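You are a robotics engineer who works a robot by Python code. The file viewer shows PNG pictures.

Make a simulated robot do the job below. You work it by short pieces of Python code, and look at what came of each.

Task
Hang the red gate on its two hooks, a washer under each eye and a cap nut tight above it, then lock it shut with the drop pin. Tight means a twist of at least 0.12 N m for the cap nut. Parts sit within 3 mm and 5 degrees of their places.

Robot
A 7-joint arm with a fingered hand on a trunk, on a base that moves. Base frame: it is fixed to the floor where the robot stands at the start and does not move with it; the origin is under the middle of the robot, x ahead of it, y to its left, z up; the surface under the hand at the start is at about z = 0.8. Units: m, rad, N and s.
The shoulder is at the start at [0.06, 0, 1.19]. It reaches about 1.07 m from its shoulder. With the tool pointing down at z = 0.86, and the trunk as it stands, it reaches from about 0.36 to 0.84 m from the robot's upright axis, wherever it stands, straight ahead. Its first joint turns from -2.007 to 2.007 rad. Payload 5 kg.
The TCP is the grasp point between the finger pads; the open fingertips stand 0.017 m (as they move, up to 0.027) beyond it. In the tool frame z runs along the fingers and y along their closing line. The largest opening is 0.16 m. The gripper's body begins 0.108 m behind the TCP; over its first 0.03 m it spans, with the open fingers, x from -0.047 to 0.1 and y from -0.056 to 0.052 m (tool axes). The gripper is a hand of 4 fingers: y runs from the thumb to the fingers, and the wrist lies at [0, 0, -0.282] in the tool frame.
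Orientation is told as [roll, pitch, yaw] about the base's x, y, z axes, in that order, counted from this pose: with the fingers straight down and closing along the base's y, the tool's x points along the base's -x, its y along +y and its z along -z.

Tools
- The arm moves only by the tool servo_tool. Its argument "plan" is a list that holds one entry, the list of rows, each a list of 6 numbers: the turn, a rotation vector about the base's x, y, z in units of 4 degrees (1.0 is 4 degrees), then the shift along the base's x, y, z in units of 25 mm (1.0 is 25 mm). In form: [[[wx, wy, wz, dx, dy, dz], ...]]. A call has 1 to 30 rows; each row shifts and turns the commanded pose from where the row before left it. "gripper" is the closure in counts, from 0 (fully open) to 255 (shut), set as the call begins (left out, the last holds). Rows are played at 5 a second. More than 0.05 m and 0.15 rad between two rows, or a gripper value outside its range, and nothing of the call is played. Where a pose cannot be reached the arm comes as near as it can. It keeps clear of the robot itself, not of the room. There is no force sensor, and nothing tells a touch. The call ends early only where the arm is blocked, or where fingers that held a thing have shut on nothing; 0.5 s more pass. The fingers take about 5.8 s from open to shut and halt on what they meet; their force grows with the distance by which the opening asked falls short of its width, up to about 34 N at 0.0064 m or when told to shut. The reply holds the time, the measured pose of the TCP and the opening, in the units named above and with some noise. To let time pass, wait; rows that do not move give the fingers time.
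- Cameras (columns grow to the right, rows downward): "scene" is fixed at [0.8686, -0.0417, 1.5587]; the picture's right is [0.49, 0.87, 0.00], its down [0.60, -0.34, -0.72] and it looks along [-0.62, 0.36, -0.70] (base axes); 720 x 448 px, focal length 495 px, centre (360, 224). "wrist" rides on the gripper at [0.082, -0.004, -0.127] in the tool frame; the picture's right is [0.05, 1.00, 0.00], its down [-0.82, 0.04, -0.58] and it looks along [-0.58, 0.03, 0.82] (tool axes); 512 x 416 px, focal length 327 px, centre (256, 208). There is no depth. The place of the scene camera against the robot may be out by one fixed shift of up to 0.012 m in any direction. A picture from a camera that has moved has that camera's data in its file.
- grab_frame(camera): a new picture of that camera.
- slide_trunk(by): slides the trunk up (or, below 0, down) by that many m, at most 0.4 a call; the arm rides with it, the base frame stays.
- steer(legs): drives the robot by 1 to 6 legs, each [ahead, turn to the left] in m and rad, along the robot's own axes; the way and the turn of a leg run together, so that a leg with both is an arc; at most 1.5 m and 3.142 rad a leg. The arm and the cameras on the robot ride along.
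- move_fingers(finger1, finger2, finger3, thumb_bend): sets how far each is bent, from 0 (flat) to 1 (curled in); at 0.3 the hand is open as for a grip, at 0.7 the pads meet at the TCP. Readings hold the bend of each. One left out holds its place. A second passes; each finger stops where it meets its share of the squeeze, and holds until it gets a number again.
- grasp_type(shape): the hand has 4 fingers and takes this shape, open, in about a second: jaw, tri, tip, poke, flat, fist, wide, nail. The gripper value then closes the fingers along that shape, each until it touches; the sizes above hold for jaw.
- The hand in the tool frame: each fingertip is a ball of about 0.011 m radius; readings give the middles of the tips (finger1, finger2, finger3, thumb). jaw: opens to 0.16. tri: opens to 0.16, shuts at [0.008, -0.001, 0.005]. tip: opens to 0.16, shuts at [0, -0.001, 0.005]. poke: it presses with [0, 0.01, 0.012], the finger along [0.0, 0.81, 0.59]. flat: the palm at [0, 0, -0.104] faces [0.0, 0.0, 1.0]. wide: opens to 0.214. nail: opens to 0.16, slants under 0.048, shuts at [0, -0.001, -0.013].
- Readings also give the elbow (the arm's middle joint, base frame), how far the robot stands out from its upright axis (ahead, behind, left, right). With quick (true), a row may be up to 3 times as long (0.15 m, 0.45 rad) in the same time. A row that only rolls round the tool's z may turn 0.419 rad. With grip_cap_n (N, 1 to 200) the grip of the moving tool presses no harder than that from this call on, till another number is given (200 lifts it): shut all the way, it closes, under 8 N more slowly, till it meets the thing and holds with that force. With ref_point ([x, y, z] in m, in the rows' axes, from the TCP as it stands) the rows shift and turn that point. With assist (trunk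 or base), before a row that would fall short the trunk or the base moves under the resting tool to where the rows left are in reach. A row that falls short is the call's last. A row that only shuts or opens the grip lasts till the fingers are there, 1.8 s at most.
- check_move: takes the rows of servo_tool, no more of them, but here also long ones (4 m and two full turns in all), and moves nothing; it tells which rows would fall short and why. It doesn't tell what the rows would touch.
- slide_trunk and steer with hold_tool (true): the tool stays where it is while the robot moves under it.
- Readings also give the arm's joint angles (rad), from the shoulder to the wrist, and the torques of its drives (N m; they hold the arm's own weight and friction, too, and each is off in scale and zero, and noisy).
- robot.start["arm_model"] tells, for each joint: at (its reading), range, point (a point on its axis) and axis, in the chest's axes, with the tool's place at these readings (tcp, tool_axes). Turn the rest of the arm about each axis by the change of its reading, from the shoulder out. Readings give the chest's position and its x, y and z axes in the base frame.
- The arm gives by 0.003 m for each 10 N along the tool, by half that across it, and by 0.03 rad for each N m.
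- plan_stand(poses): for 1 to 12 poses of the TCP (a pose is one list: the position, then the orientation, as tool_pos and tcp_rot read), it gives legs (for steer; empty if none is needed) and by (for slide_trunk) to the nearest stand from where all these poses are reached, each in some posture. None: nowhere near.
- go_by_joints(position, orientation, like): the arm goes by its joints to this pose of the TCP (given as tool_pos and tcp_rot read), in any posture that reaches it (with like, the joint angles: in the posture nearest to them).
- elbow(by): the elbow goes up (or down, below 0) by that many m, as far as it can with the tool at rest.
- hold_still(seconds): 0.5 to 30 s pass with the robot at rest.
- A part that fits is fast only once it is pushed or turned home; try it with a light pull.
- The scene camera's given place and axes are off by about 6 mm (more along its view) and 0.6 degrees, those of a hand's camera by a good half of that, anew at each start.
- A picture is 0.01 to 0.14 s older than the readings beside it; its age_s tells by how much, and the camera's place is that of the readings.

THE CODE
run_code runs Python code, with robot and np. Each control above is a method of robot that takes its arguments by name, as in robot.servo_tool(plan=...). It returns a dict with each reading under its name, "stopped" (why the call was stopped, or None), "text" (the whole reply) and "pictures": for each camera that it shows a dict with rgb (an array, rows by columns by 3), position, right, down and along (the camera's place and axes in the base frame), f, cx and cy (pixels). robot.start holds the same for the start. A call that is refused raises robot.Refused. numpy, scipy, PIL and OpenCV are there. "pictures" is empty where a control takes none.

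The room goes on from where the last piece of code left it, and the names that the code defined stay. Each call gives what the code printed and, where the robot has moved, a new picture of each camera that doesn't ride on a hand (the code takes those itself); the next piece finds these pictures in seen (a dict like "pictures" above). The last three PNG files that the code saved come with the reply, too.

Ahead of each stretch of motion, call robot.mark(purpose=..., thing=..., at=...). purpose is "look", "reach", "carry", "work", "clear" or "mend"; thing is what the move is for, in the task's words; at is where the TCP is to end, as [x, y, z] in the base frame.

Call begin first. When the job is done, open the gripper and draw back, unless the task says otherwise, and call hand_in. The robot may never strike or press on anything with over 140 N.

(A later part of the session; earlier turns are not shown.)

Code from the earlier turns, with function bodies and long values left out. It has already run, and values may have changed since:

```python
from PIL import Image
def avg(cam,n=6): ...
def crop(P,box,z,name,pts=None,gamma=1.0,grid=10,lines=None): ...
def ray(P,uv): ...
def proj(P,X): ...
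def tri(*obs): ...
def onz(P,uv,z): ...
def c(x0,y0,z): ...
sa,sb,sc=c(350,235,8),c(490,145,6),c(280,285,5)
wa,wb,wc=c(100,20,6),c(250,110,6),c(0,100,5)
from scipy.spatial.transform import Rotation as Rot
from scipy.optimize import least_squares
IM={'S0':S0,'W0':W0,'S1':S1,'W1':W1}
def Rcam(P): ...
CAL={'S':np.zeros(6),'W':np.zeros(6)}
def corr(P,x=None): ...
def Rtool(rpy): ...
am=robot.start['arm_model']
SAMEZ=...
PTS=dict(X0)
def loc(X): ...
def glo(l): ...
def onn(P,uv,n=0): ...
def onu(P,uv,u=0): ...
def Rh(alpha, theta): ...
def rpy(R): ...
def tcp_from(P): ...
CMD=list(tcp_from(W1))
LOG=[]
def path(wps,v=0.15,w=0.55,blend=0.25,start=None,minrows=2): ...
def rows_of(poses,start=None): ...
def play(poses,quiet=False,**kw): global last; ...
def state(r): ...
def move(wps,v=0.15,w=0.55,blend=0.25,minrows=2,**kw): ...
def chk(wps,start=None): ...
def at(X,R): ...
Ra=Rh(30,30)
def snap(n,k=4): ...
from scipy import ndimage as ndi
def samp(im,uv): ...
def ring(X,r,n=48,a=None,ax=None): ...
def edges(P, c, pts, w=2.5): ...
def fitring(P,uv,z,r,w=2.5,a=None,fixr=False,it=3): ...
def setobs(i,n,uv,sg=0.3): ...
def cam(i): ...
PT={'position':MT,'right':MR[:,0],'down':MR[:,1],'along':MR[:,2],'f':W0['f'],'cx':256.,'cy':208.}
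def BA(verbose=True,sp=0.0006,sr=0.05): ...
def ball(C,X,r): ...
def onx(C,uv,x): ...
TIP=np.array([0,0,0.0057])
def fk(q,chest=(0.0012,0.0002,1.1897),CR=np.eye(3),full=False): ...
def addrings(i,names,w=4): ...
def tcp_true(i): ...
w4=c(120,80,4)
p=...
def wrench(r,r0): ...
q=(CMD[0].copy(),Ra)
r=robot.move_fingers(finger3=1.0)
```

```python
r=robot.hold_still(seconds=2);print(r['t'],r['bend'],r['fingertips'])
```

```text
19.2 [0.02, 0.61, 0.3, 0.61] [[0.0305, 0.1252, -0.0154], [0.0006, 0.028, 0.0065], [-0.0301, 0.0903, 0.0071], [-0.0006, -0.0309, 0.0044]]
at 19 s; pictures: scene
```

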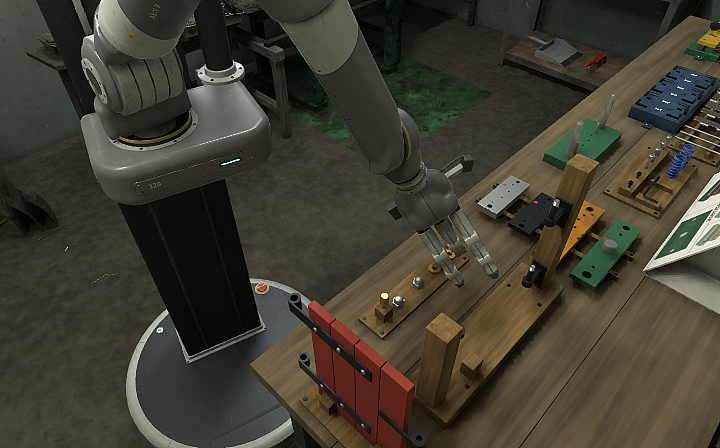

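```python
addrings('W9',['washB','trayS2','baseS1'],w=5);BA(['washB'],sp=0.001)
p,R=tcp_true('W9');print('true-cmd',p-CMD[0])
uv,XA,r_,e=fitring(IM['W9'],(243.5,182.5),PTS['washB'][2],0.0122);XA=onz(cam('W9'),uv,PTS['washB'][2]);print(loc(XA),loc(PTS['washA']))
Rb=Rh(30,45)
move([at(XA+[0,0,0.04],Rh(30,40)),at(XA+[0,0,0.012],Rb)],v=0.03,w=0.12,gripper=205);snap(10)
addrings('W10',['washB','trayS2'],w=5);BA(['washB'],sp=0.001)
p,R=tcp_true('W10');print('true-cmd',p-CMD[0],'tipmid-washer',p+R@TIP-XA)
crop(IM['W10'],(120,80,400,330),4,'a.png',gamma=0.6,lines=[proj(cam('W10'),ring(XA,0.0122))])
```

```text
W9 washB [-0.5  1.6] 12.07 0.1
W9 trayS2 [-0.2  1.7] 3.94 0.1
W9 baseS1 [-0.2  2.1] 3.91 0.08
cost 23.511957695593907 n 130
S [ 0.0025 -0.0031  0.008  -0.0046 -0.017  -0.0085] [0.0033 0.0033 0.0026 0.0035 0.0035 0.0032]
W [0.0042 0.0017 0.0055 0.0036 0.004  0.0056] [0.0005 0.0005 0.0011 0.0023 0.0026 0.0039]
{'W0': [-0.3, 0.3, 0.1], 'W2': [0.6, -0.3, 0.0], 'W3': [0.3, 1.1, 0.7], 'W4': [0.1, -0.2, -0.7], 'W5': [1.0, -1.0, 0.3], 'W7': [-0.9, -1.7, -0.4], 'W8': [-0.9, 0.5, -0.0], 'W9': [0.3, 0.8, 0.1]}
washB [0.3782 0.3897 0.8196] [ 0.0518 -0.16    0.8196] [0.6 0.6 1.6] {'S0': (0.1, -0.0), 'W0': (0.0, 0.0), 'W2': (0.1, -0.1), 'W3': (0.1, 0.1), 'W4': (-0.0, -0.0), 'W5': (-0.1, 0.0), 'W7': (-0.1, 0.0), 'W8': (0.1, -0.0), 'W9': (0.1, 0.0)}
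true-cmd [-0.0013  0.0003 -0.0004]
[ 0.0022 -0.162   0.8196] [ 0.0038 -0.1601  0.8196]
t 22.7 tcp loc [ 0.0053 -0.1641  0.8363] err mm [-0.2  0.3  0.7] rot err deg [ 0.05 -0.16 -0.13] read-cam [ 1.3 -2.2 -1. ]
  grip 0.0297 bend [0.01, 0.62, 0.02, 0.63] tips [[0.0305, 0.1252, -0.0154], [0.0003, 0.0259, 0.0055], [-0.0301, 0.1242, -0.0155], [0.0001, -0.0279, 0.0037]] 
  q [0.056, 1.105, 0.796, 2.327, 0.168, -0.632, 0.609] tau [-0.61, -21.8, 8.06, -1.6, -0.86, -0.75, -0.12] elbow [0.4214, 0.005, 1.3393] chest [0.0013, 0.0002, 1.1897]
W10 washB [-0.4 -2.1] 12.06 0.11
W10 trayS2 [ 0.1 -2.2] 3.93 0.1
cost 24.67521093096686 n 134
S [ 0.002  -0.0034  0.0086 -0.0045 -0.0162 -0.0078] [0.0032 0.0033 0.0026 0.0035 0.0035 0.0032]
W [0.0043 0.0017 0.0052 0.0032 0.0035 0.0064] [0.0005 0.0005 0.0011 0.0022 0.0025 0.0039]
{'W0': [-0.3, 0.4, -0.0], 'W10': [-0.1, -0.8, -0.3], 'W2': [0.6, -0.2, -0.0], 'W3': [0.3, 1.3, 0.8], 'W4': [0.0, -0.1, -0.7], 'W5': [1.0, -0.9, 0.4], 'W7': [-1.0, -1.6, -0.4], 'W8': [-0.9, 0.7, 0.0], 'W9': [0.3, 0.9, 0.1]}
washB [0.3782 0.3898 0.82  ] [ 0.0517 -0.16    0.82  ] [0.6 0.5 1.5] {'S0': (0.1, 0.0), 'W0': (0.0, 0.0), 'W2': (0.1, -0.1), 'W3': (0.0, 0.1), 'W4': (-0.1, -0.0), 'W5': (-0.1, 0.0), 'W7': (-0.1, 0.0), 'W8': (0.0, -0.0), 'W9': (0.1, 0.0), 'W10': (0.2, -0.0)}
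true-cmd [-0.0003 -0.0005  0.0004] tipmid-washer [-0.0003 -0.0005  0.0124]
at 23 s; pictures: scene, a.png
```

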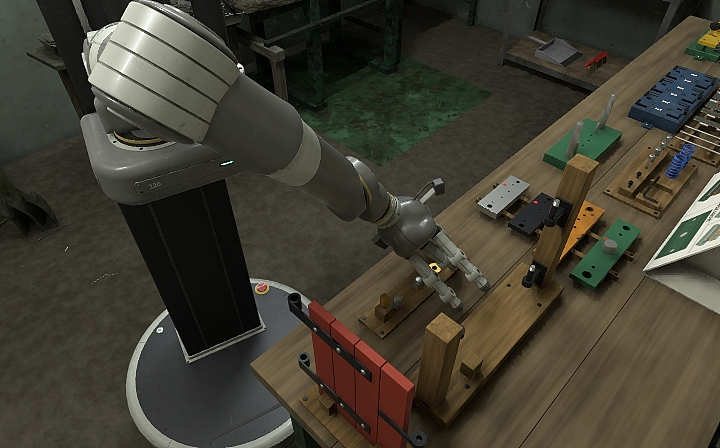

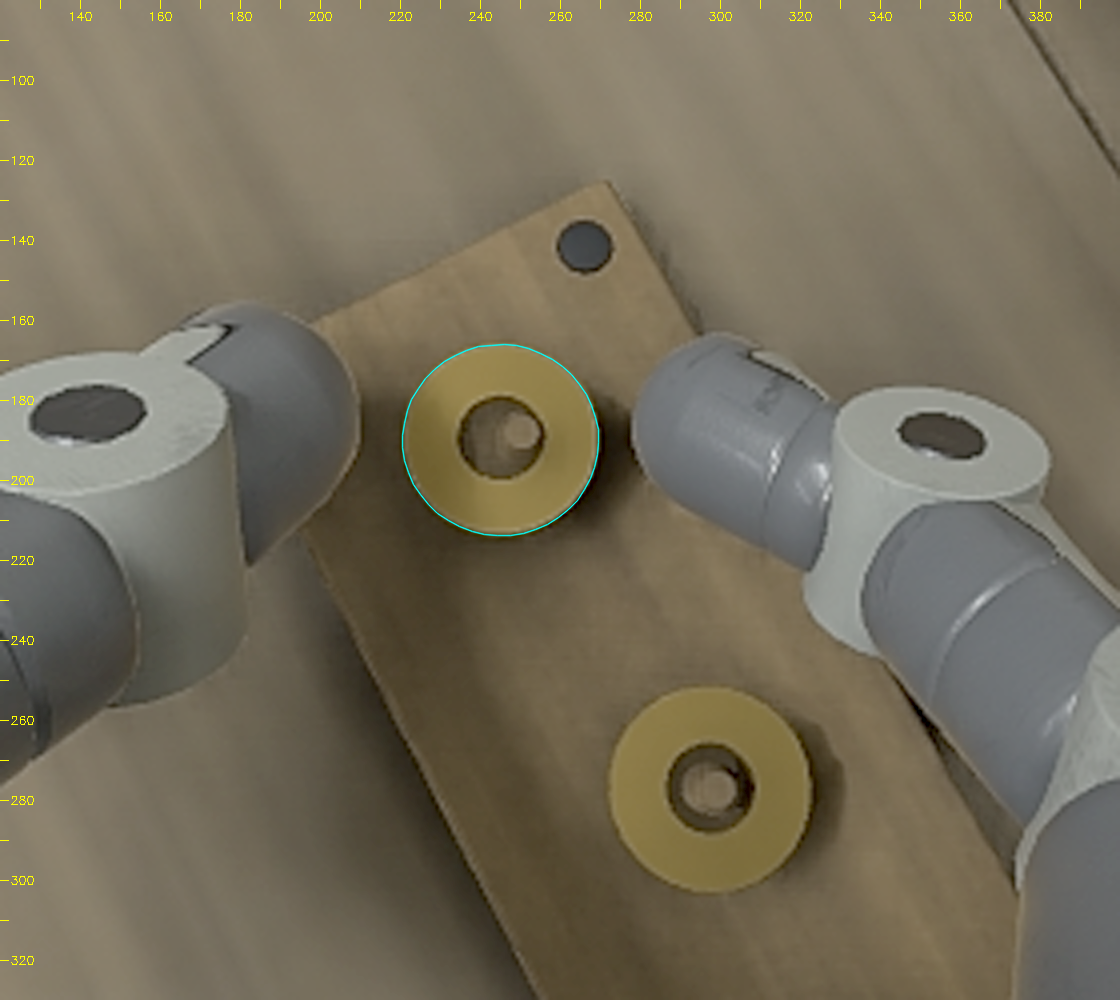

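```python
move([(CMD[0]+[0.0005,0.0006,-0.012],Rb)],v=0.03);snap(11)
addrings('W11',['washB','trayS2'],w=5);BA(['washB'],sp=0.001)
p,R=tcp_true('W11');print('true-cmd',p-CMD[0],'tipmid',loc(p+R@TIP),wrench(LOG[-1][0],LOG[-2][0]))
crop(IM['W11'],(120,80,400,330),4,'a.png',gamma=0.6,lines=[proj(cam('W11'),ring(p+R@TIP,0.0122))])
```

```text
t 24.1 tcp loc [ 0.0036 -0.164   0.8263] err mm [-1.   1.4  2.7] rot err deg [0.4  0.2  0.13] read-cam [-0.2 -0.  -0.5]
  grip 0.0316 bend [0.01, 0.62, 0.02, 0.62] tips [[0.0305, 0.1252, -0.0154], [0.0003, 0.0259, 0.0055], [-0.0301, 0.1242, -0.0155], [0.0001, -0.0279, 0.0037]] 
  q [0.056, 1.14, 0.787, 2.309, 0.148, -0.637, 0.607] tau [-0.08, -19.49, 4.03, -0.44, 0.03, 0.06, -0.28] elbow [0.4245, 0.0103, 1.3245] chest [0.001, -0.0002, 1.1898]
W11 washB [-0.  -1.1] 12.01 0.1
W11 trayS2 [ 0.1 -0.4] 3.9 0.1
cost 24.882876110951617 n 138
S [ 0.002  -0.0035  0.0085 -0.0045 -0.0161 -0.0078] [0.0032 0.0033 0.0025 0.0035 0.0034 0.0032]
W [0.0043 0.0017 0.0052 0.0032 0.0035 0.0065] [0.0005 0.0005 0.0011 0.0022 0.0024 0.0038]
{'W0': [-0.2, 0.4, -0.0], 'W10': [-0.0, -0.7, -0.4], 'W11': [-0.2, -0.4, 0.4], 'W2': [0.6, -0.2, -0.0], 'W3': [0.3, 1.3, 0.7], 'W4': [0.1, -0.1, -0.7], 'W5': [1.0, -0.9, 0.3], 'W7': [-0.9, -1.6, -0.4], 'W8': [-0.9, 0.7, -0.0], 'W9': [0.4, 1.0, 0.1]}
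washB [0.3782 0.3899 0.82  ] [ 0.0517 -0.16    0.82  ] [0.6 0.5 1.5] {'S0': (0.1, 0.0), 'W0': (0.0, 0.0), 'W2': (0.1, -0.1), 'W3': (0.0, 0.1), 'W4': (-0.1, -0.0), 'W5': (-0.1, 0.0), 'W7': (-0.1, 0.0), 'W8': (0.0, -0.0), 'W9': (0.1, 0.0), 'W10': (0.2, -0.0), 'W11': (0.0, 0.0)}
true-cmd [-0.0012  0.001   0.0031] tipmid [ 0.0004 -0.1622  0.8227] [0.8133 2.1503 7.9368 0.0904 0.278  0.0689]
at 24 s; pictures: scene, a.png
```

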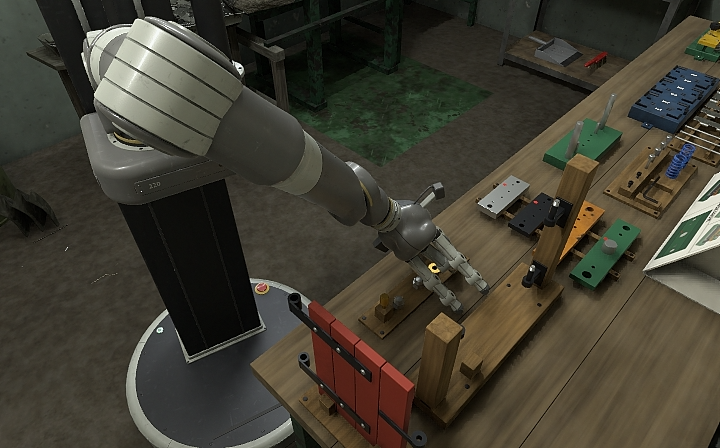

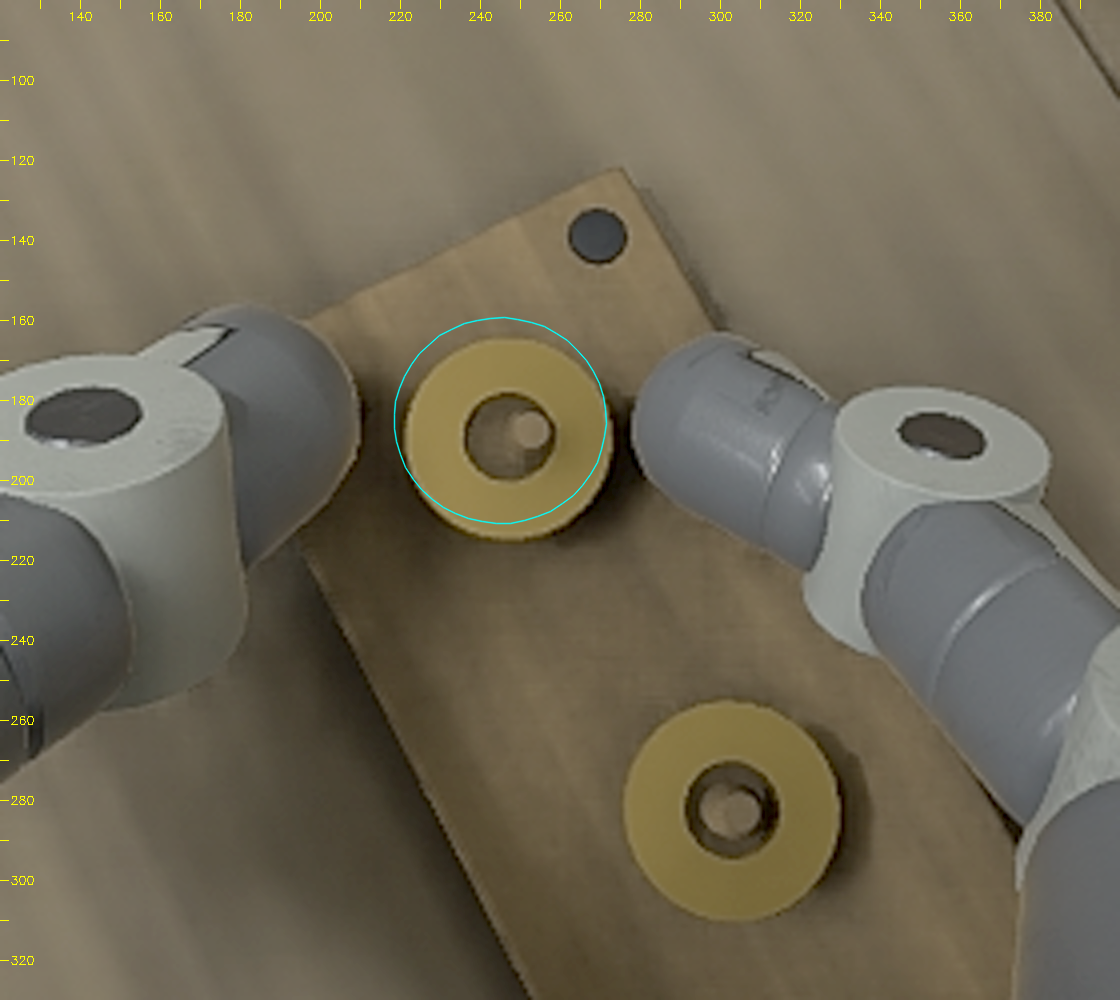

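```python
q=at(glo([0.003,-0.1607,0.8220]),Rb)
play([q,q],quiet=True)
play([q]*5,gripper=224,grip_cap_n=4);snap(12)
addrings('W12',['washB','trayS2'],w=5);BA(['washB'],sp=0.001)
p,R=tcp_true('W12');print('true-cmd',p-CMD[0],'tipmid',loc(p+R@TIP),wrench(LOG[-1][0],LOG[-3][0]))
crop(IM['W12'],(120,80,400,330),4,'a.png',gamma=0.6,lines=[proj(cam('W12'),ring(p+R@TIP,0.0122))])
```

```text
t 26.8 tcp loc [ 0.0069 -0.1629  0.8276] err mm [-0.1 -0.5  1.6] rot err deg [-0.14 -0.46 -0.06] read-cam [ 1.2 -0.8 -1.8]
  grip 0.0205 bend [0.16, 0.67, 0.15, 0.64] tips [[0.0303, 0.1083, -0.0024], [0.0004, 0.0181, 0.0062], [-0.0302, 0.109, -0.0039], [0.001, -0.0233, 0.0041]] 
  q [0.049, 1.127, 0.782, 2.313, 0.159, -0.648, 0.604] tau [-1.81, -20.83, 6.67, 0.64, -0.35, 0.03, 0.11] elbow [0.4218, 0.009, 1.3285] chest [0.0012, 0.0, 1.1897]
W12 washB [-0.9  1. ] 12.07 0.09
W12 trayS2 [-0.6  0.5] 3.91 0.11
cost 25.279455591197486 n 142
S [ 0.0018 -0.0035  0.0086 -0.0045 -0.016  -0.0075] [0.0032 0.0033 0.0025 0.0035 0.0034 0.0031]
W [0.0043 0.0017 0.0052 0.0032 0.0032 0.0067] [0.0005 0.0005 0.0011 0.0022 0.0024 0.0038]
{'W0': [-0.3, 0.4, -0.0], 'W10': [-0.1, -0.8, -0.3], 'W11': [-0.2, -0.4, 0.5], 'W12': [0.4, 0.3, -0.2], 'W2': [0.6, -0.2, -0.0], 'W3': [0.2, 1.3, 0.8], 'W4': [0.0, -0.1, -0.7], 'W5': [0.9, -0.9, 0.3], 'W7': [-1.0, -1.6, -0.4], 'W8': [-1.0, 0.7, -0.0], 'W9': [0.3, 1.0, 0.1]}
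washB [0.3781 0.3898 0.8199] [ 0.0517 -0.1601  0.8199] [0.5 0.5 1.4] {'S0': (0.1, 0.0), 'W0': (0.0, 0.0), 'W2': (0.1, -0.1), 'W3': (0.0, 0.1), 'W4': (-0.1, -0.0), 'W5': (-0.1, 0.0), 'W7': (-0.2, 0.0), 'W8': (0.0, -0.0), 'W9': (0.1, 0.0), 'W10': (0.1, -0.0), 'W11': (-0.0, 0.0), 'W12': (0.1, -0.0)}
true-cmd [ 0.0004 -0.0002  0.0014] tipmid [ 0.0033 -0.1604  0.8234] [3.8595 1.1988 1.12   0.3136 0.2386 0.6269]
at 27 s; pictures: scene, a.png
```

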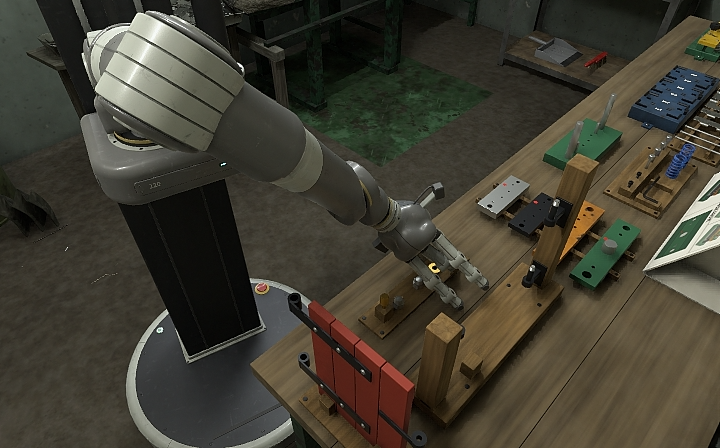

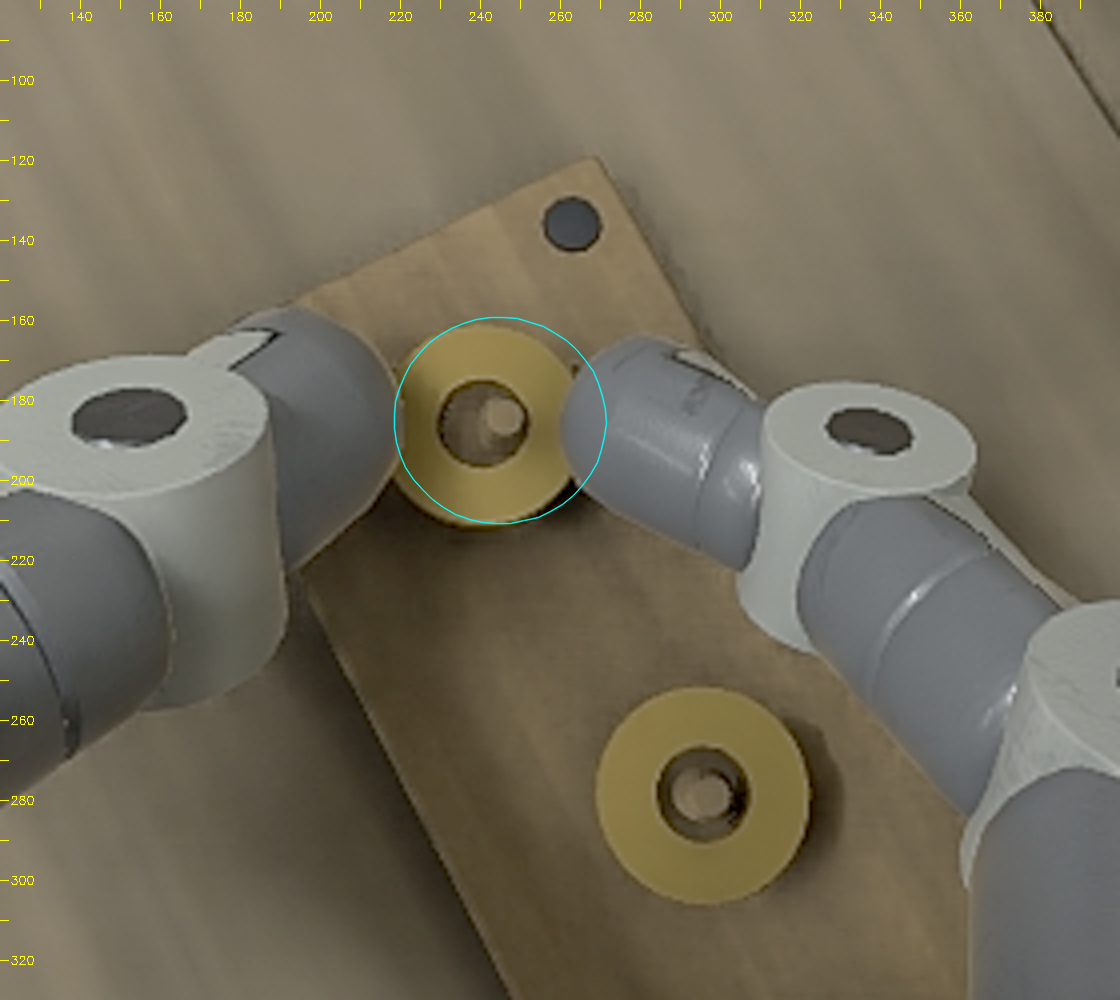

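```python
robot.mark(purpose='carry',thing='washer',at=[float(v) for v in at(glo([0,0,0.88]),Rb)[0]])
move([(CMD[0]+[0,0,0.007],Rb)],v=0.03);snap(13)
addrings('W13',['washB','trayS2'],w=5);BA(False,sp=0.001)
p,R=tcp_true('W13');print('true-cmd',p-CMD[0],'tipmid',loc(p+R@TIP))
crop(IM['W13'],(120,80,400,330),4,'a.png',gamma=0.6,lines=[proj(cam('W13'),ring(p+R@TIP,0.0122))])
```

```text
t 27.9 tcp loc [ 0.0056 -0.1627  0.8327] err mm [-0.2  0.8 -0.3] rot err deg [ 0.05 -0.04 -0.09] read-cam [ 1.9  0.  -0.6]
  grip 0.0203 bend [0.07, 0.66, 0.08, 0.65] tips [[0.0303, 0.1178, -0.0085], [0.0002, 0.019, 0.0059], [-0.029, 0.1181, -0.0094], [-0.0001, -0.0218, 0.0032]] 
  q [0.054, 1.114, 0.791, 2.318, 0.164, -0.634, 0.607] tau [-0.32, -22.14, 8.24, -1.1, -0.87, -0.74, -0.1] elbow [0.4198, 0.0081, 1.3376] chest [0.0014, 0.0003, 1.1896]
W13 washB [ 0.6 -0.7] 12.08 0.09
W13 trayS2 [ 0.7 -1. ] 3.92 0.1
cost 25.669968064514947 n 146
S [ 0.0016 -0.0036  0.0087 -0.0045 -0.0158 -0.0073] [0.0032 0.0033 0.0025 0.0035 0.0034 0.0031]
W [0.0044 0.0017 0.0051 0.0031 0.003  0.0069] [0.0005 0.0005 0.001  0.0022 0.0024 0.0038]
{'W0': [-0.3, 0.5, -0.1], 'W10': [-0.1, -0.8, -0.2], 'W11': [-0.2, -0.4, 0.5], 'W12': [0.4, 0.3, -0.1], 'W13': [-0.3, -0.2, -0.3], 'W2': [0.7, -0.1, -0.0], 'W3': [0.3, 1.3, 0.8], 'W4': [0.0, -0.1, -0.7], 'W5': [1.0, -0.9, 0.4], 'W7': [-1.0, -1.6, -0.4], 'W8': [-0.9, 0.7, -0.0], 'W9': [0.4, 1.0, 0.1]}
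true-cmd [-0.0005  0.0006 -0.0006] tipmid [ 0.0023 -0.1611  0.8284]
at 28 s; pictures: scene, a.png
```

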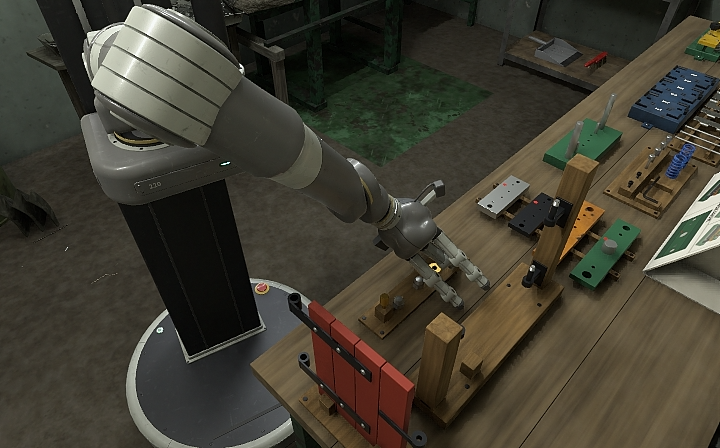

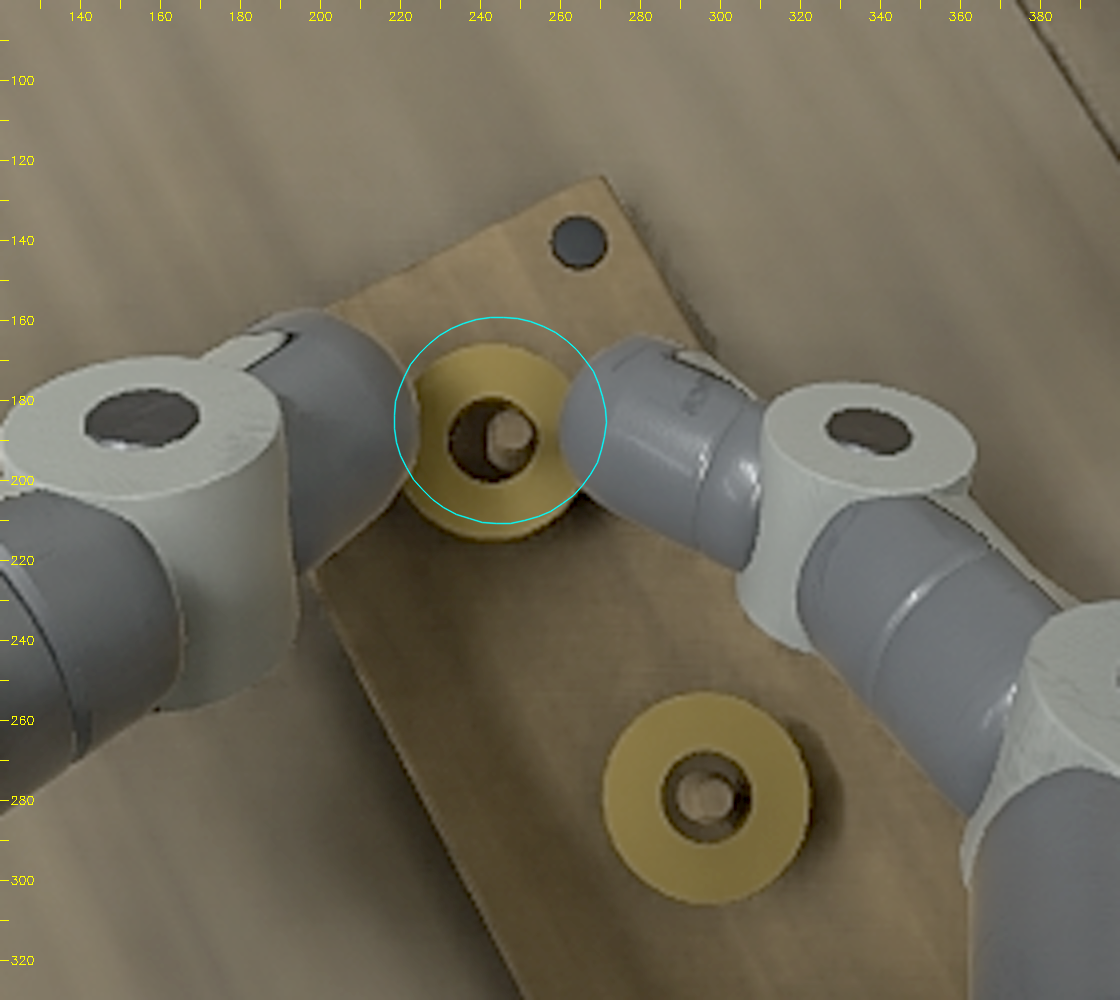

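```python
def ortho(i,box,z,res=0.0005):
    uu,nn=np.meshgrid(np.arange(box[0],box[1],res),np.arange(box[2],box[3],res))
    return samp(IM[i]['rgb'],proj(cam(i),glo(np.stack([uu,nn,np.full_like(uu,z)],-1))))
def hp(a):
    g=np.log(a.mean(-1)+5);g=ndi.gaussian_filter(g,1.5)-ndi.gaussian_filter(g,10);return g/g.std()
for a,b in(('W3','W2'),('W3','W0'),('W2','W0')):
    zs=np.arange(0.79,0.812,0.0005);sc_=[(hp(ortho(a,(-0.03,0.03,-0.10,-0.065),z))*hp(ortho(b,(-0.03,0.03,-0.10,-0.065),z))).mean() for z in zs];print(a,b,zs[np.argmax(sc_)],max(sc_))
def hexl(X,af,ang): return ring(X,af/np.sqrt(3),a=np.radians(ang+30+60*np.arange(7)))
nA=np.array([0.0997,-0.160,0]);zt=PTS['trayC2'][2];print(zt)
def nutlines(C,X,ang,af=0.0205,h=0.011,hc=0.018):
    return [proj(C,hexl(X,af,ang)),proj(C,hexl(X+[0,0,h],af,ang)),proj(C,ring(X+[0,0,hc],0.0085)),ball(C,X+[0,0,hc],0.0065)]
for i,n in(('W3','a'),('W2','b'),('S0','c')):
    X=glo(nA+[0,0,zt]);cc=proj(cam(i),X+[0,0,0.01]);s_={'W3':34,'W2':20,'S0':14}[i]
    crop(IM[i],(cc[0]-s_,cc[1]-s_,cc[0]+s_,cc[1]+s_),int(300/s_),'t1.png',gamma=0.7,lines=nutlines(cam(i),X,60))
    crop(IM[i],(cc[0]-s_,cc[1]-s_,cc[0]+s_,cc[1]+s_),int(300/s_),'t2.png',gamma=0.7)
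    Image.fromarray(np.hstack([np.array(Image.open('t1.png')),np.array(Image.open('t2.png'))])).save(n+'.png')
```

```text
W3 W2 0.79 0.44754340355685723
W3 W0 0.7944999999999995 0.8660679275064352
W2 W0 0.79 0.42092015874269345
0.8075436743517543
at 28 s; pictures: t1.png, t2.png, c.png
```

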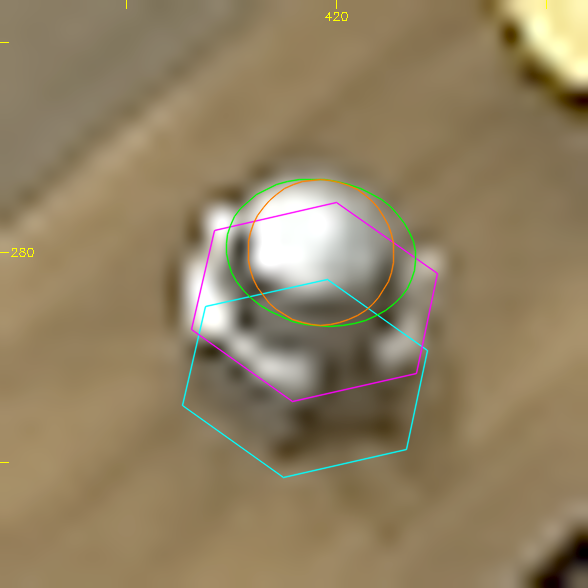

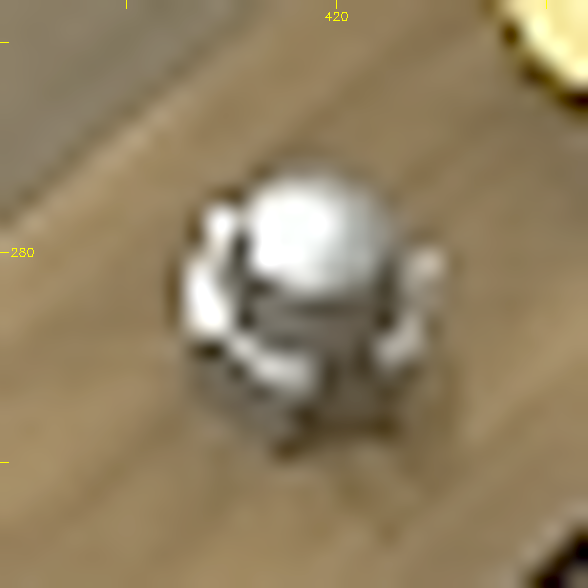

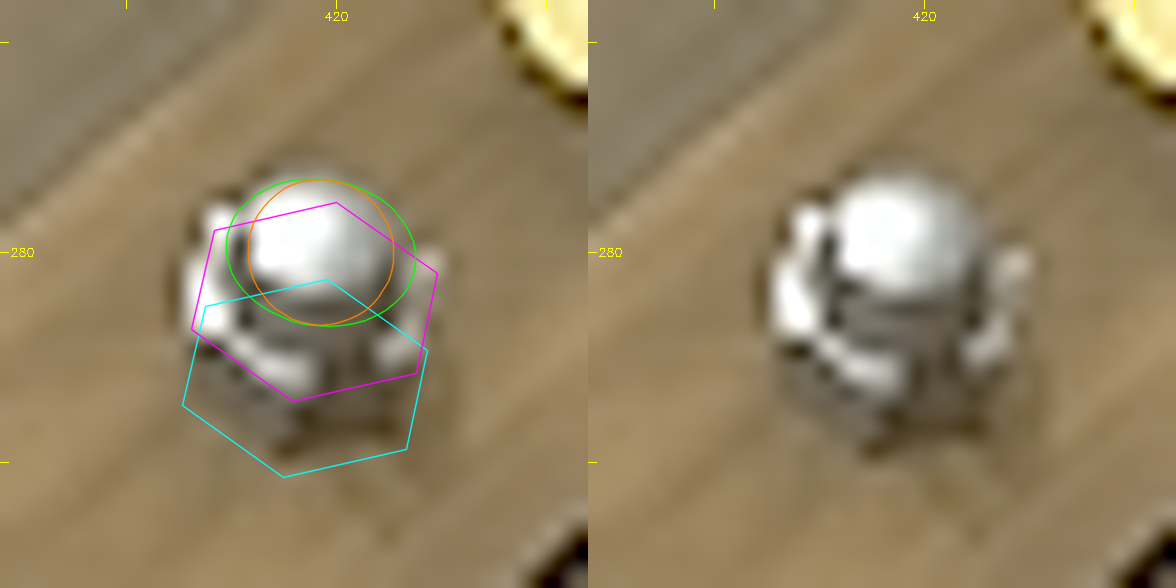

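View /workdir/runs/start0/a.png

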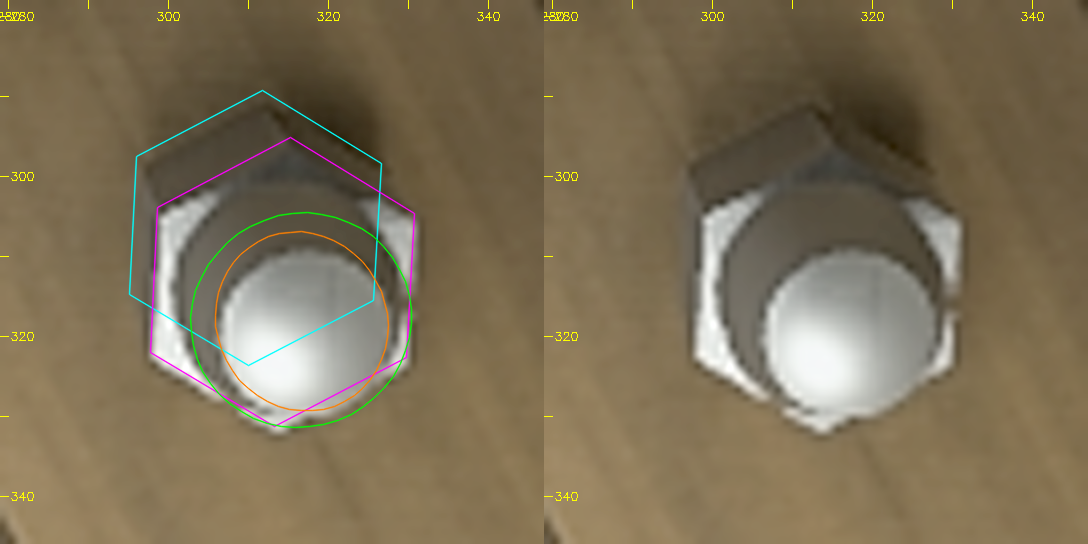

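View /workdir/runs/start0/b.png

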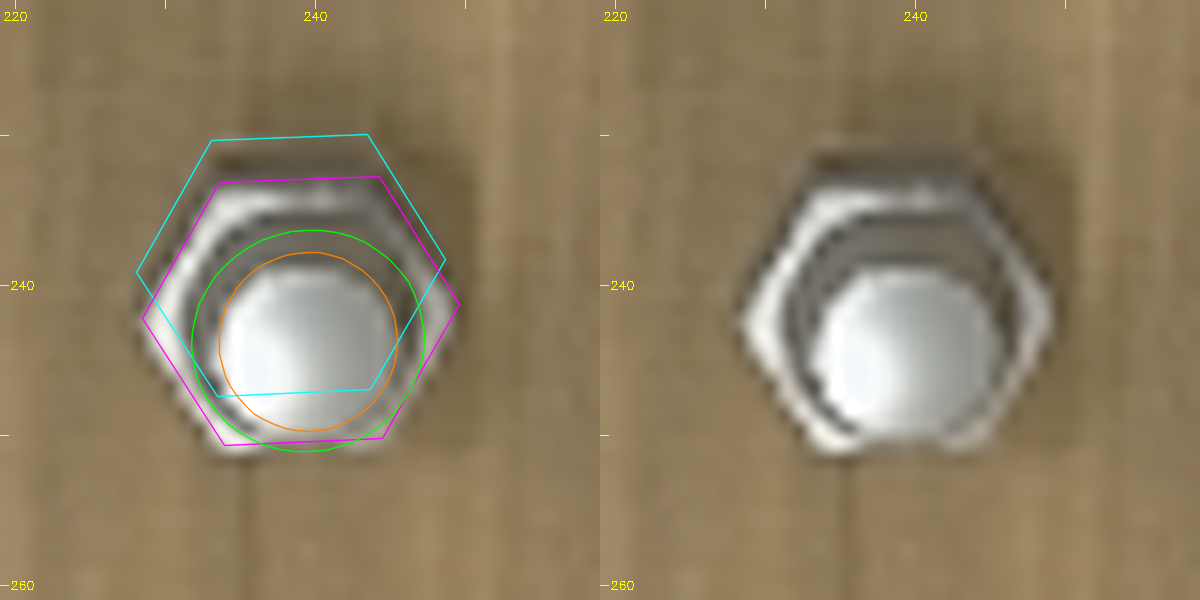

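```python
robot.mark(purpose='mend',thing='washer',at=[float(v) for v in PTS['washA']])
move([at(PTS['washA']+[0,0,0.055],Rh(30,35))],v=0.1,w=0.3,gripper=200,grip_cap_n=30)
r=robot.grasp_type(shape='nail');last=r;state(r)
Rc=Rh(25,20)
q=at(PTS['washA']+[0,0,0.035],Rc)
play(path([q],minrows=15),gripper=200);snap(14)
crop(IM['W14'],(0,0,512,416),2,'a.png',gamma=0.6,grid=20)
crop(IM['S14'],(370,130,530,330),5,'b.png',gamma=0.6)
```

```text
t 29.5 tcp loc [ 0.0066 -0.162   0.8794] err mm [-0.3 -0.2 -0.3] rot err deg [ 0.22  0.06 -0.27] read-cam [-0.4  0.4 -1.2]
  grip 0.0334 bend [0.02, 0.61, 0.01, 0.62] tips [[0.0298, 0.122, -0.014], [0.0002, 0.0273, 0.0062], [-0.0303, 0.1247, -0.0142], [-0.0001, -0.0298, 0.0038]] 
  q [-0.113, 0.794, 0.744, 2.3, 0.391, -0.339, 0.569] tau [-1.14, -21.86, 5.35, -4.66, -0.37, -0.5, -0.07] elbow [0.3541, 0.0644, 1.4419] chest [0.0013, 0.0003, 1.1897]
t 30.4 tcp loc [ 0.0068 -0.1621  0.8792] err mm [-0.4 -0.3 -0.4] rot err deg [ 0.19  0.01 -0.22] read-cam [-0.4  0.4 -1.2]
  grip 0.1592 bend [0.02, 0.31, 0.01, 0.32] tips [[0.0298, 0.122, -0.014], [-0.0002, 0.0891, 0.0073], [-0.0303, 0.1247, -0.0142], [-0.0004, -0.0896, 0.004]] 
  q [-0.115, 0.794, 0.742, 2.3, 0.391, -0.339, 0.569] tau [-0.22, -21.8, 5.85, -4.66, -0.47, -0.59, -0.05] elbow [0.3541, 0.0644, 1.4419] chest [0.0014, 0.0003, 1.1897]
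t 33.9 tcp loc [ 0.0068 -0.1596  0.8602] err mm [ 1.6 -1.  -0.2] rot err deg [-0.28 -0.21 -0.29] read-cam [-0.5  0.4  0.1]
  grip 0.0338 bend [0.02, 0.66, 0.01, 0.51] tips [[0.0305, 0.124, -0.0138], [0.0005, 0.0279, -0.0106], [-0.0303, 0.1247, -0.0142], [0.0003, -0.0297, -0.0143]] 
  q [-0.651, 0.658, 0.239, 2.119, 0.452, 0.117, 0.466] tau [-1.56, -26.46, 1.56, -7.36, -0.1, -0.29, 0.02] elbow [0.2685, 0.1687, 1.4727] chest [0.0015, 0.0002, 1.1897]
at 34 s; pictures: scene, a.png, b.png
```

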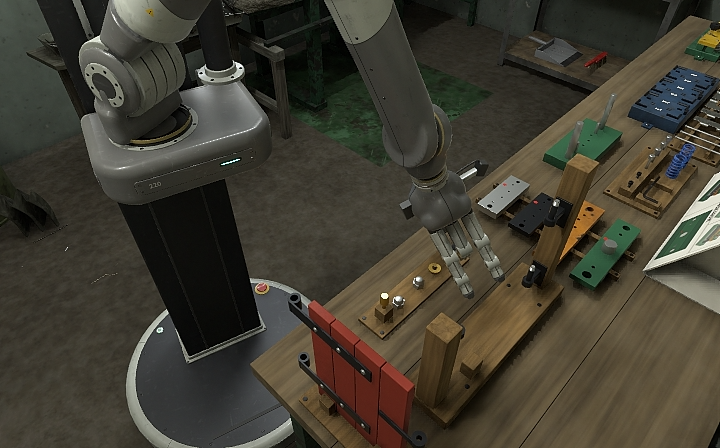

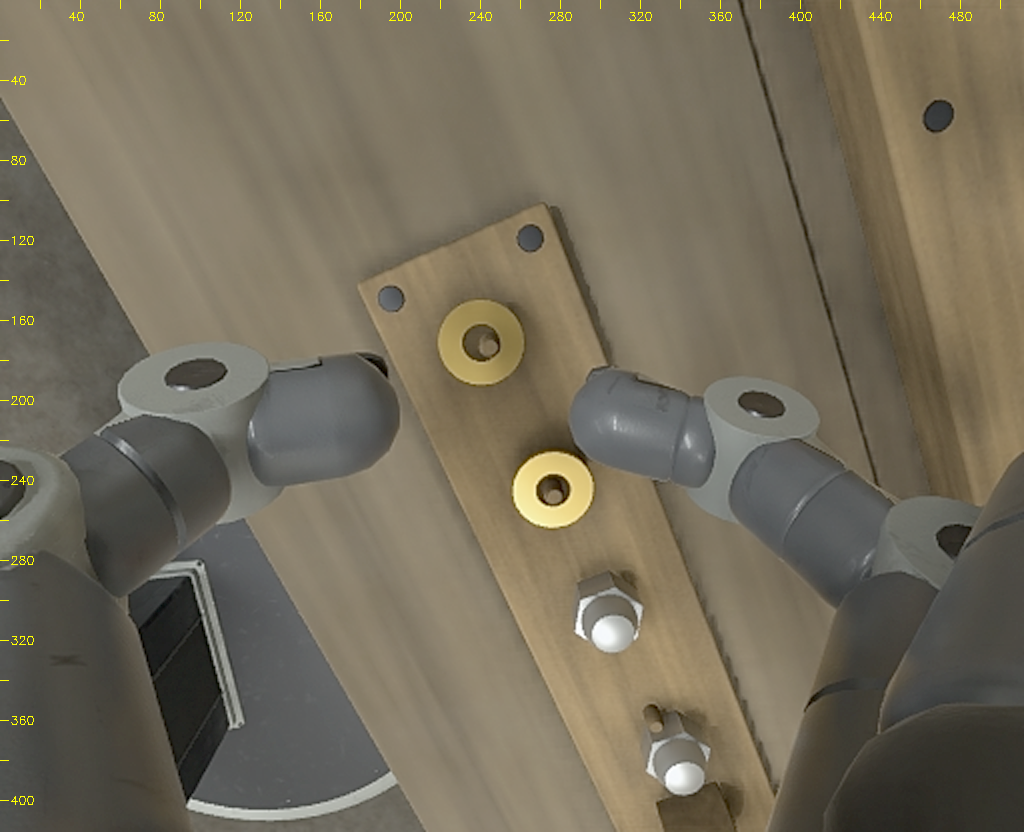

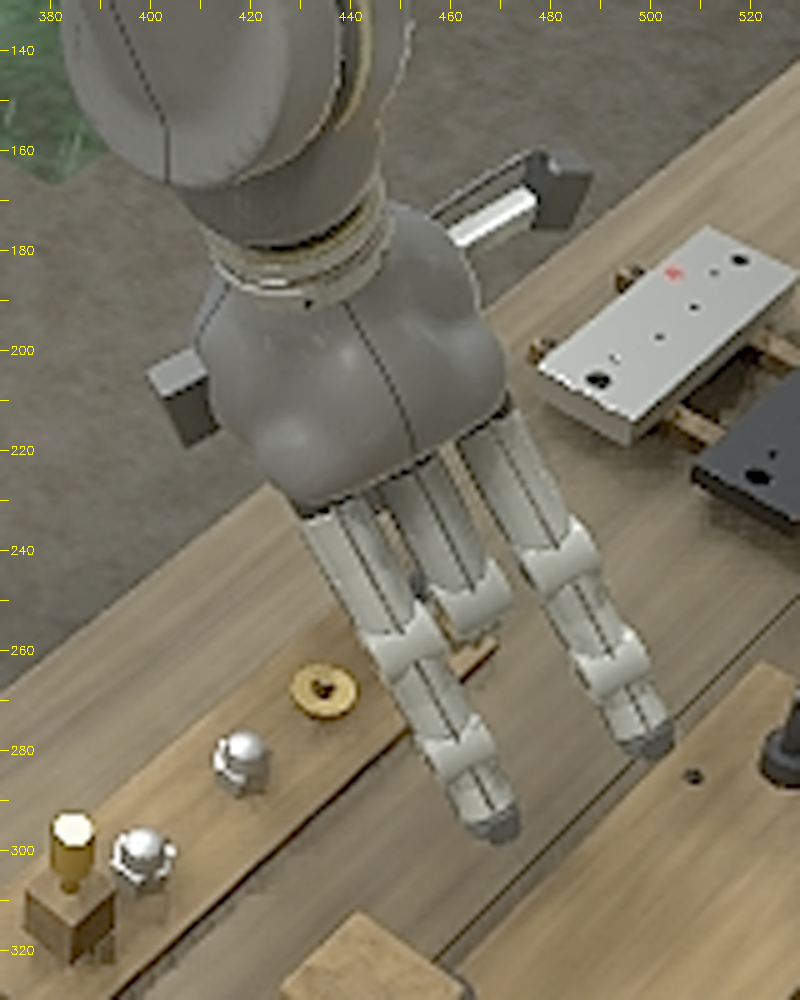

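```python
addrings('W14',['washB','trayS2','trayS1','baseS1'],w=6)
LIM=np.array(am['range'])
def ik(p,R,q0,chest=(0.0012,0.0002,1.1897),wq=0.01,ez=None):
    def f(q):
        pp,RR,P,A=fk(q,chest,full=True)
        return np.r_[(pp-p)*100,Rot.from_matrix(RR@R.T).as_rotvec()*20,wq*(q-q0),0 if ez is None else 0.3*(P[3][2]-ez)]
    s=least_squares(f,np.clip(q0,LIM[:,0]+1e-3,LIM[:,1]-1e-3),bounds=(LIM[:,0],LIM[:,1]))
    return s.x,np.linalg.norm(s.fun[:6])
def follow(wps,q=None,start=None,show=True):
    q=np.array(last['joint angles']) if q is None else q;st=start or CMD
    for wp in wps:
        for p,R in path([wp],start=st,blend=0.01,v=0.2,w=0.7): q,e=ik(p,R,q,wq=0.05,ez=1.7)
        st=wp
        if show: print(loc(wp[0]),q.round(2),'err',round(e,3),'elbow',fk(q,full=True)[2][3].round(2))
    return q
A_=XA;B_=PTS['washB']
for seq in([at(B_+[0,0,0.06],Rh(90,5)),at(B_,Rh(155,0)),at(B_+[0,0,0.25],Rh(155,0)),at(glo([0,0,1.06]),Rh(155,0)),at(A_+[0,0,0.2],Rh(150,30)),at(A_,Rh(150,60)),at(A_+[0,0,0.1],Rh(150,60)),at(glo([0.02,-0.05,0.93]),Rh(80,60)),at(glo([0,0,0.9]),Rh(35,60))],
  [at(B_+[0,0,0.06],Rh(-60,5)),at(B_,Rh(-170,0)),at(B_+[0,0,0.25],Rh(-165,0)),at(glo([0,0,1.06]),Rh(-165,0)),at(A_+[0,0,0.2],Rh(160,30)),at(A_,Rh(150,60))]):
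    follow(seq);chk(seq)
```

```text
W14 washB [2.4 0.9] 12.07 0.1
W14 trayS2 [2.6 1.3] 3.94 0.1
W14 trayS1 [2.8 1.2] 3.97 0.09
W14 baseS1 [2.5 1.8] 3.92 0.08
[ 0.0517 -0.1606  0.8857] [-1.2   0.63 -0.33  2.02  0.17  0.55  1.79] err 0.0 elbow [0.17 0.24 1.48]
[ 0.0517 -0.1601  0.8257] [-1.    0.76 -0.13  1.93  0.06  0.53  3.  ] err 0.0 elbow [0.23 0.25 1.44]
[ 0.0517 -0.1601  1.0757] [-0.98  0.31 -0.11  1.86 -0.27  1.14  2.95] err 0.0 elbow [0.15 0.13 1.55]
[0.     0.     1.0657] [-0.84  0.72 -0.04  1.22 -0.37  1.42  2.81] err 0.0 elbow [0.25 0.21 1.45]
[-0.0003 -0.1635  1.0245] [-1.87  0.79 -0.92  1.7  -0.24  1.24  3.  ] err 0.0 elbow [0.01 0.29 1.45]
[-0.0021 -0.1645  0.8224] [-1.95  1.67 -1.12  1.25 -0.04  1.56  3.  ] err 1.535 elbow [-0.05  0.37  1.13]
[-0.0021 -0.1645  0.9224] [-1.95  1.42 -1.06  1.37 -0.27  1.55  3.  ] err 1.694 elbow [-0.05  0.37  1.23]
[ 0.0209 -0.0549  0.9329] [-1.33  0.75 -0.28  2.25  0.87 -0.94  1.89] err 0.0 elbow [0.14 0.28 1.45]
[ 0.004  -0.0028  0.9029] [-0.61  0.85 -0.03  2.04 -0.51 -1.02  2.07] err 0.0 elbow [0.32 0.18 1.41]
would fall short: row 6, 7, 8, 9 (row 6: the arm would meet the robot's body; short by 0.191 m and 0.506 rad; another posture of the arm reaches the last pose; with assist the robot looks for a place from which the rows are in reach)
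fingertips at the last pose, as now bent (base frame): [[0.634, 0.444, 0.935], [0.538, 0.462, 0.907], [0.625, 0.415, 0.883], [0.483, 0.478, 0.909]]
[ 0.052  -0.1596  0.8857] [-0.8   0.65  0.05  1.91 -0.11  0.72 -0.75] err 0.0 elbow [0.24 0.19 1.47]
[ 0.0517 -0.1601  0.8257] [-0.8   0.76  0.1   1.93 -0.29  0.53 -2.38] err 0.0 elbow [0.26 0.22 1.44]
[ 0.0517 -0.1601  1.0757] [-0.85  0.31  0.04  1.86 -0.33  1.14 -2.58] err 0.0 elbow [0.16 0.12 1.55]
[0.     0.     1.0657] [-0.82  0.72  0.    1.22 -0.41  1.42 -2.76] err 0.0 elbow [0.26 0.21 1.45]
[-0.0005 -0.163   1.0245] [-1.21  0.63 -0.01  1.61 -0.88  1.47 -2.78] err 0.0 elbow [0.15 0.24 1.48]
[-0.0021 -0.1645  0.8224] [-1.4   1.24 -0.03  1.35 -1.31  1.64 -2.54] err 0.001 elbow [0.13 0.37 1.28]
every row is in reach
fingertips at the last pose, as now bent (base frame): [[0.275, 0.347, 0.854], [0.332, 0.425, 0.827], [0.252, 0.367, 0.803], [0.37, 0.469, 0.828]]
at 34 s; pictures: scene
```

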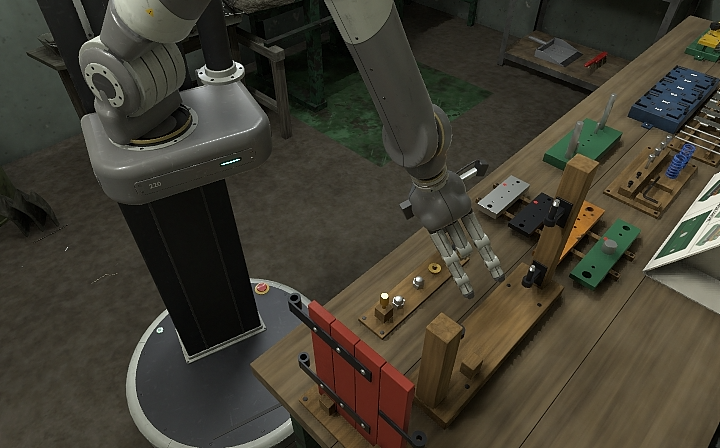

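```python
FT={'W1':([0,0.0905,0.0066],[0,-0.0933,0.004]),'W2':([0,0.031,0.0067],[0,-0.0332,0.0044]),'W9':([0,0.028,0.0064],[0,-0.0309,0.0043]),'W10':([0,0.0259,0.0060],[0,-0.0279,0.004]),'W14':([0,0.0279,-0.0106],[0,-0.0297,-0.0143])}
Ct=corr(PT);EP=[]
for i,(f_,t_) in FT.items():
    for k,(X,r) in enumerate(((f_,0.011),(t_,0.012))):
        b=ball(Ct,X,r);cc=proj(Ct,X);d=(b-cc)/np.linalg.norm(b-cc,axis=1)[:,None]
        sel=(d[:,0]*(1 if k else -1)>0.72)&(d[:,1]<(0.2 if i=='W1' else 0.5))
        e,g=edges(IM[i],cc,b[sel],3)
        EP+=[(i,k,np.array(X),q) for q in e]
def f(x):
    C=corr(PT,np.r_[x[:3],CAL['W'][3:]]);r=[]
    for i,k,X,q in EP:
        o,d=ray(C,q);r.append((np.linalg.norm(np.cross(X-o,d))-x[3+k])*1000)
    return np.array(r)
s=least_squares(f,np.r_[CAL['W'][:3],0.011,0.012],loss='soft_l1',f_scale=0.4,x_scale=1e-3);print(s.x,CAL['W'])
for i in FT:
    for k in(0,1): print(i,k,np.round([v for v,e in zip(s.fun,EP) if e[0]==i and e[1]==k],1))
```

```text
[0.0056 0.0013 0.0033 0.0093 0.0126] [0.0044 0.0017 0.0051 0.0031 0.003  0.0069]
W1 0 [ 1.2 -0.4 -0.1  0.1  0.1 -0.3  0.2 -0.2  1.2]
W1 1 [ 0.1  0.2  0.1  0.1 -0.1 -0.1 -0.2 -0.1]
W2 0 [ 0.2 -0.   0.   0.   0.2  0.3  0.1  0.1  0.2  0.2]
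W2 1 [-0.   0.1 -0.   0.  -0.1  0.  -0.1 -0.  -0.1 -0.2]
W9 0 [-1.1 -1.  -0.9 -0.7 -0.6 -0.4 -1.1 -1.1 -1.1 -1.1]
W9 1 [-0.3 -0.3 -0.3  0.1 -0.  -0.1 -0.   0.   0.1  0.1]
W10 0 [ 0.   0.1  0.   0.2  0.4  0.3 -0.2 -0.2  0.   0. ]
W10 1 [ 0.2  0.1  0.1 -0.   0.5  0.4  0.3  0.3  0.4  0.2]
W14 0 [ 0.4  0.1 -0.1  0.  -0.1 -0.3  0.6  0.4  0.3  0.5  0.4]
W14 1 [ 0.4 -0.1 -0.  -0.1 -0.1 -0.2 -0.1 -0.1 -0.3 -0.4]
at 34 s; pictures: none, as the robot has not moved
```

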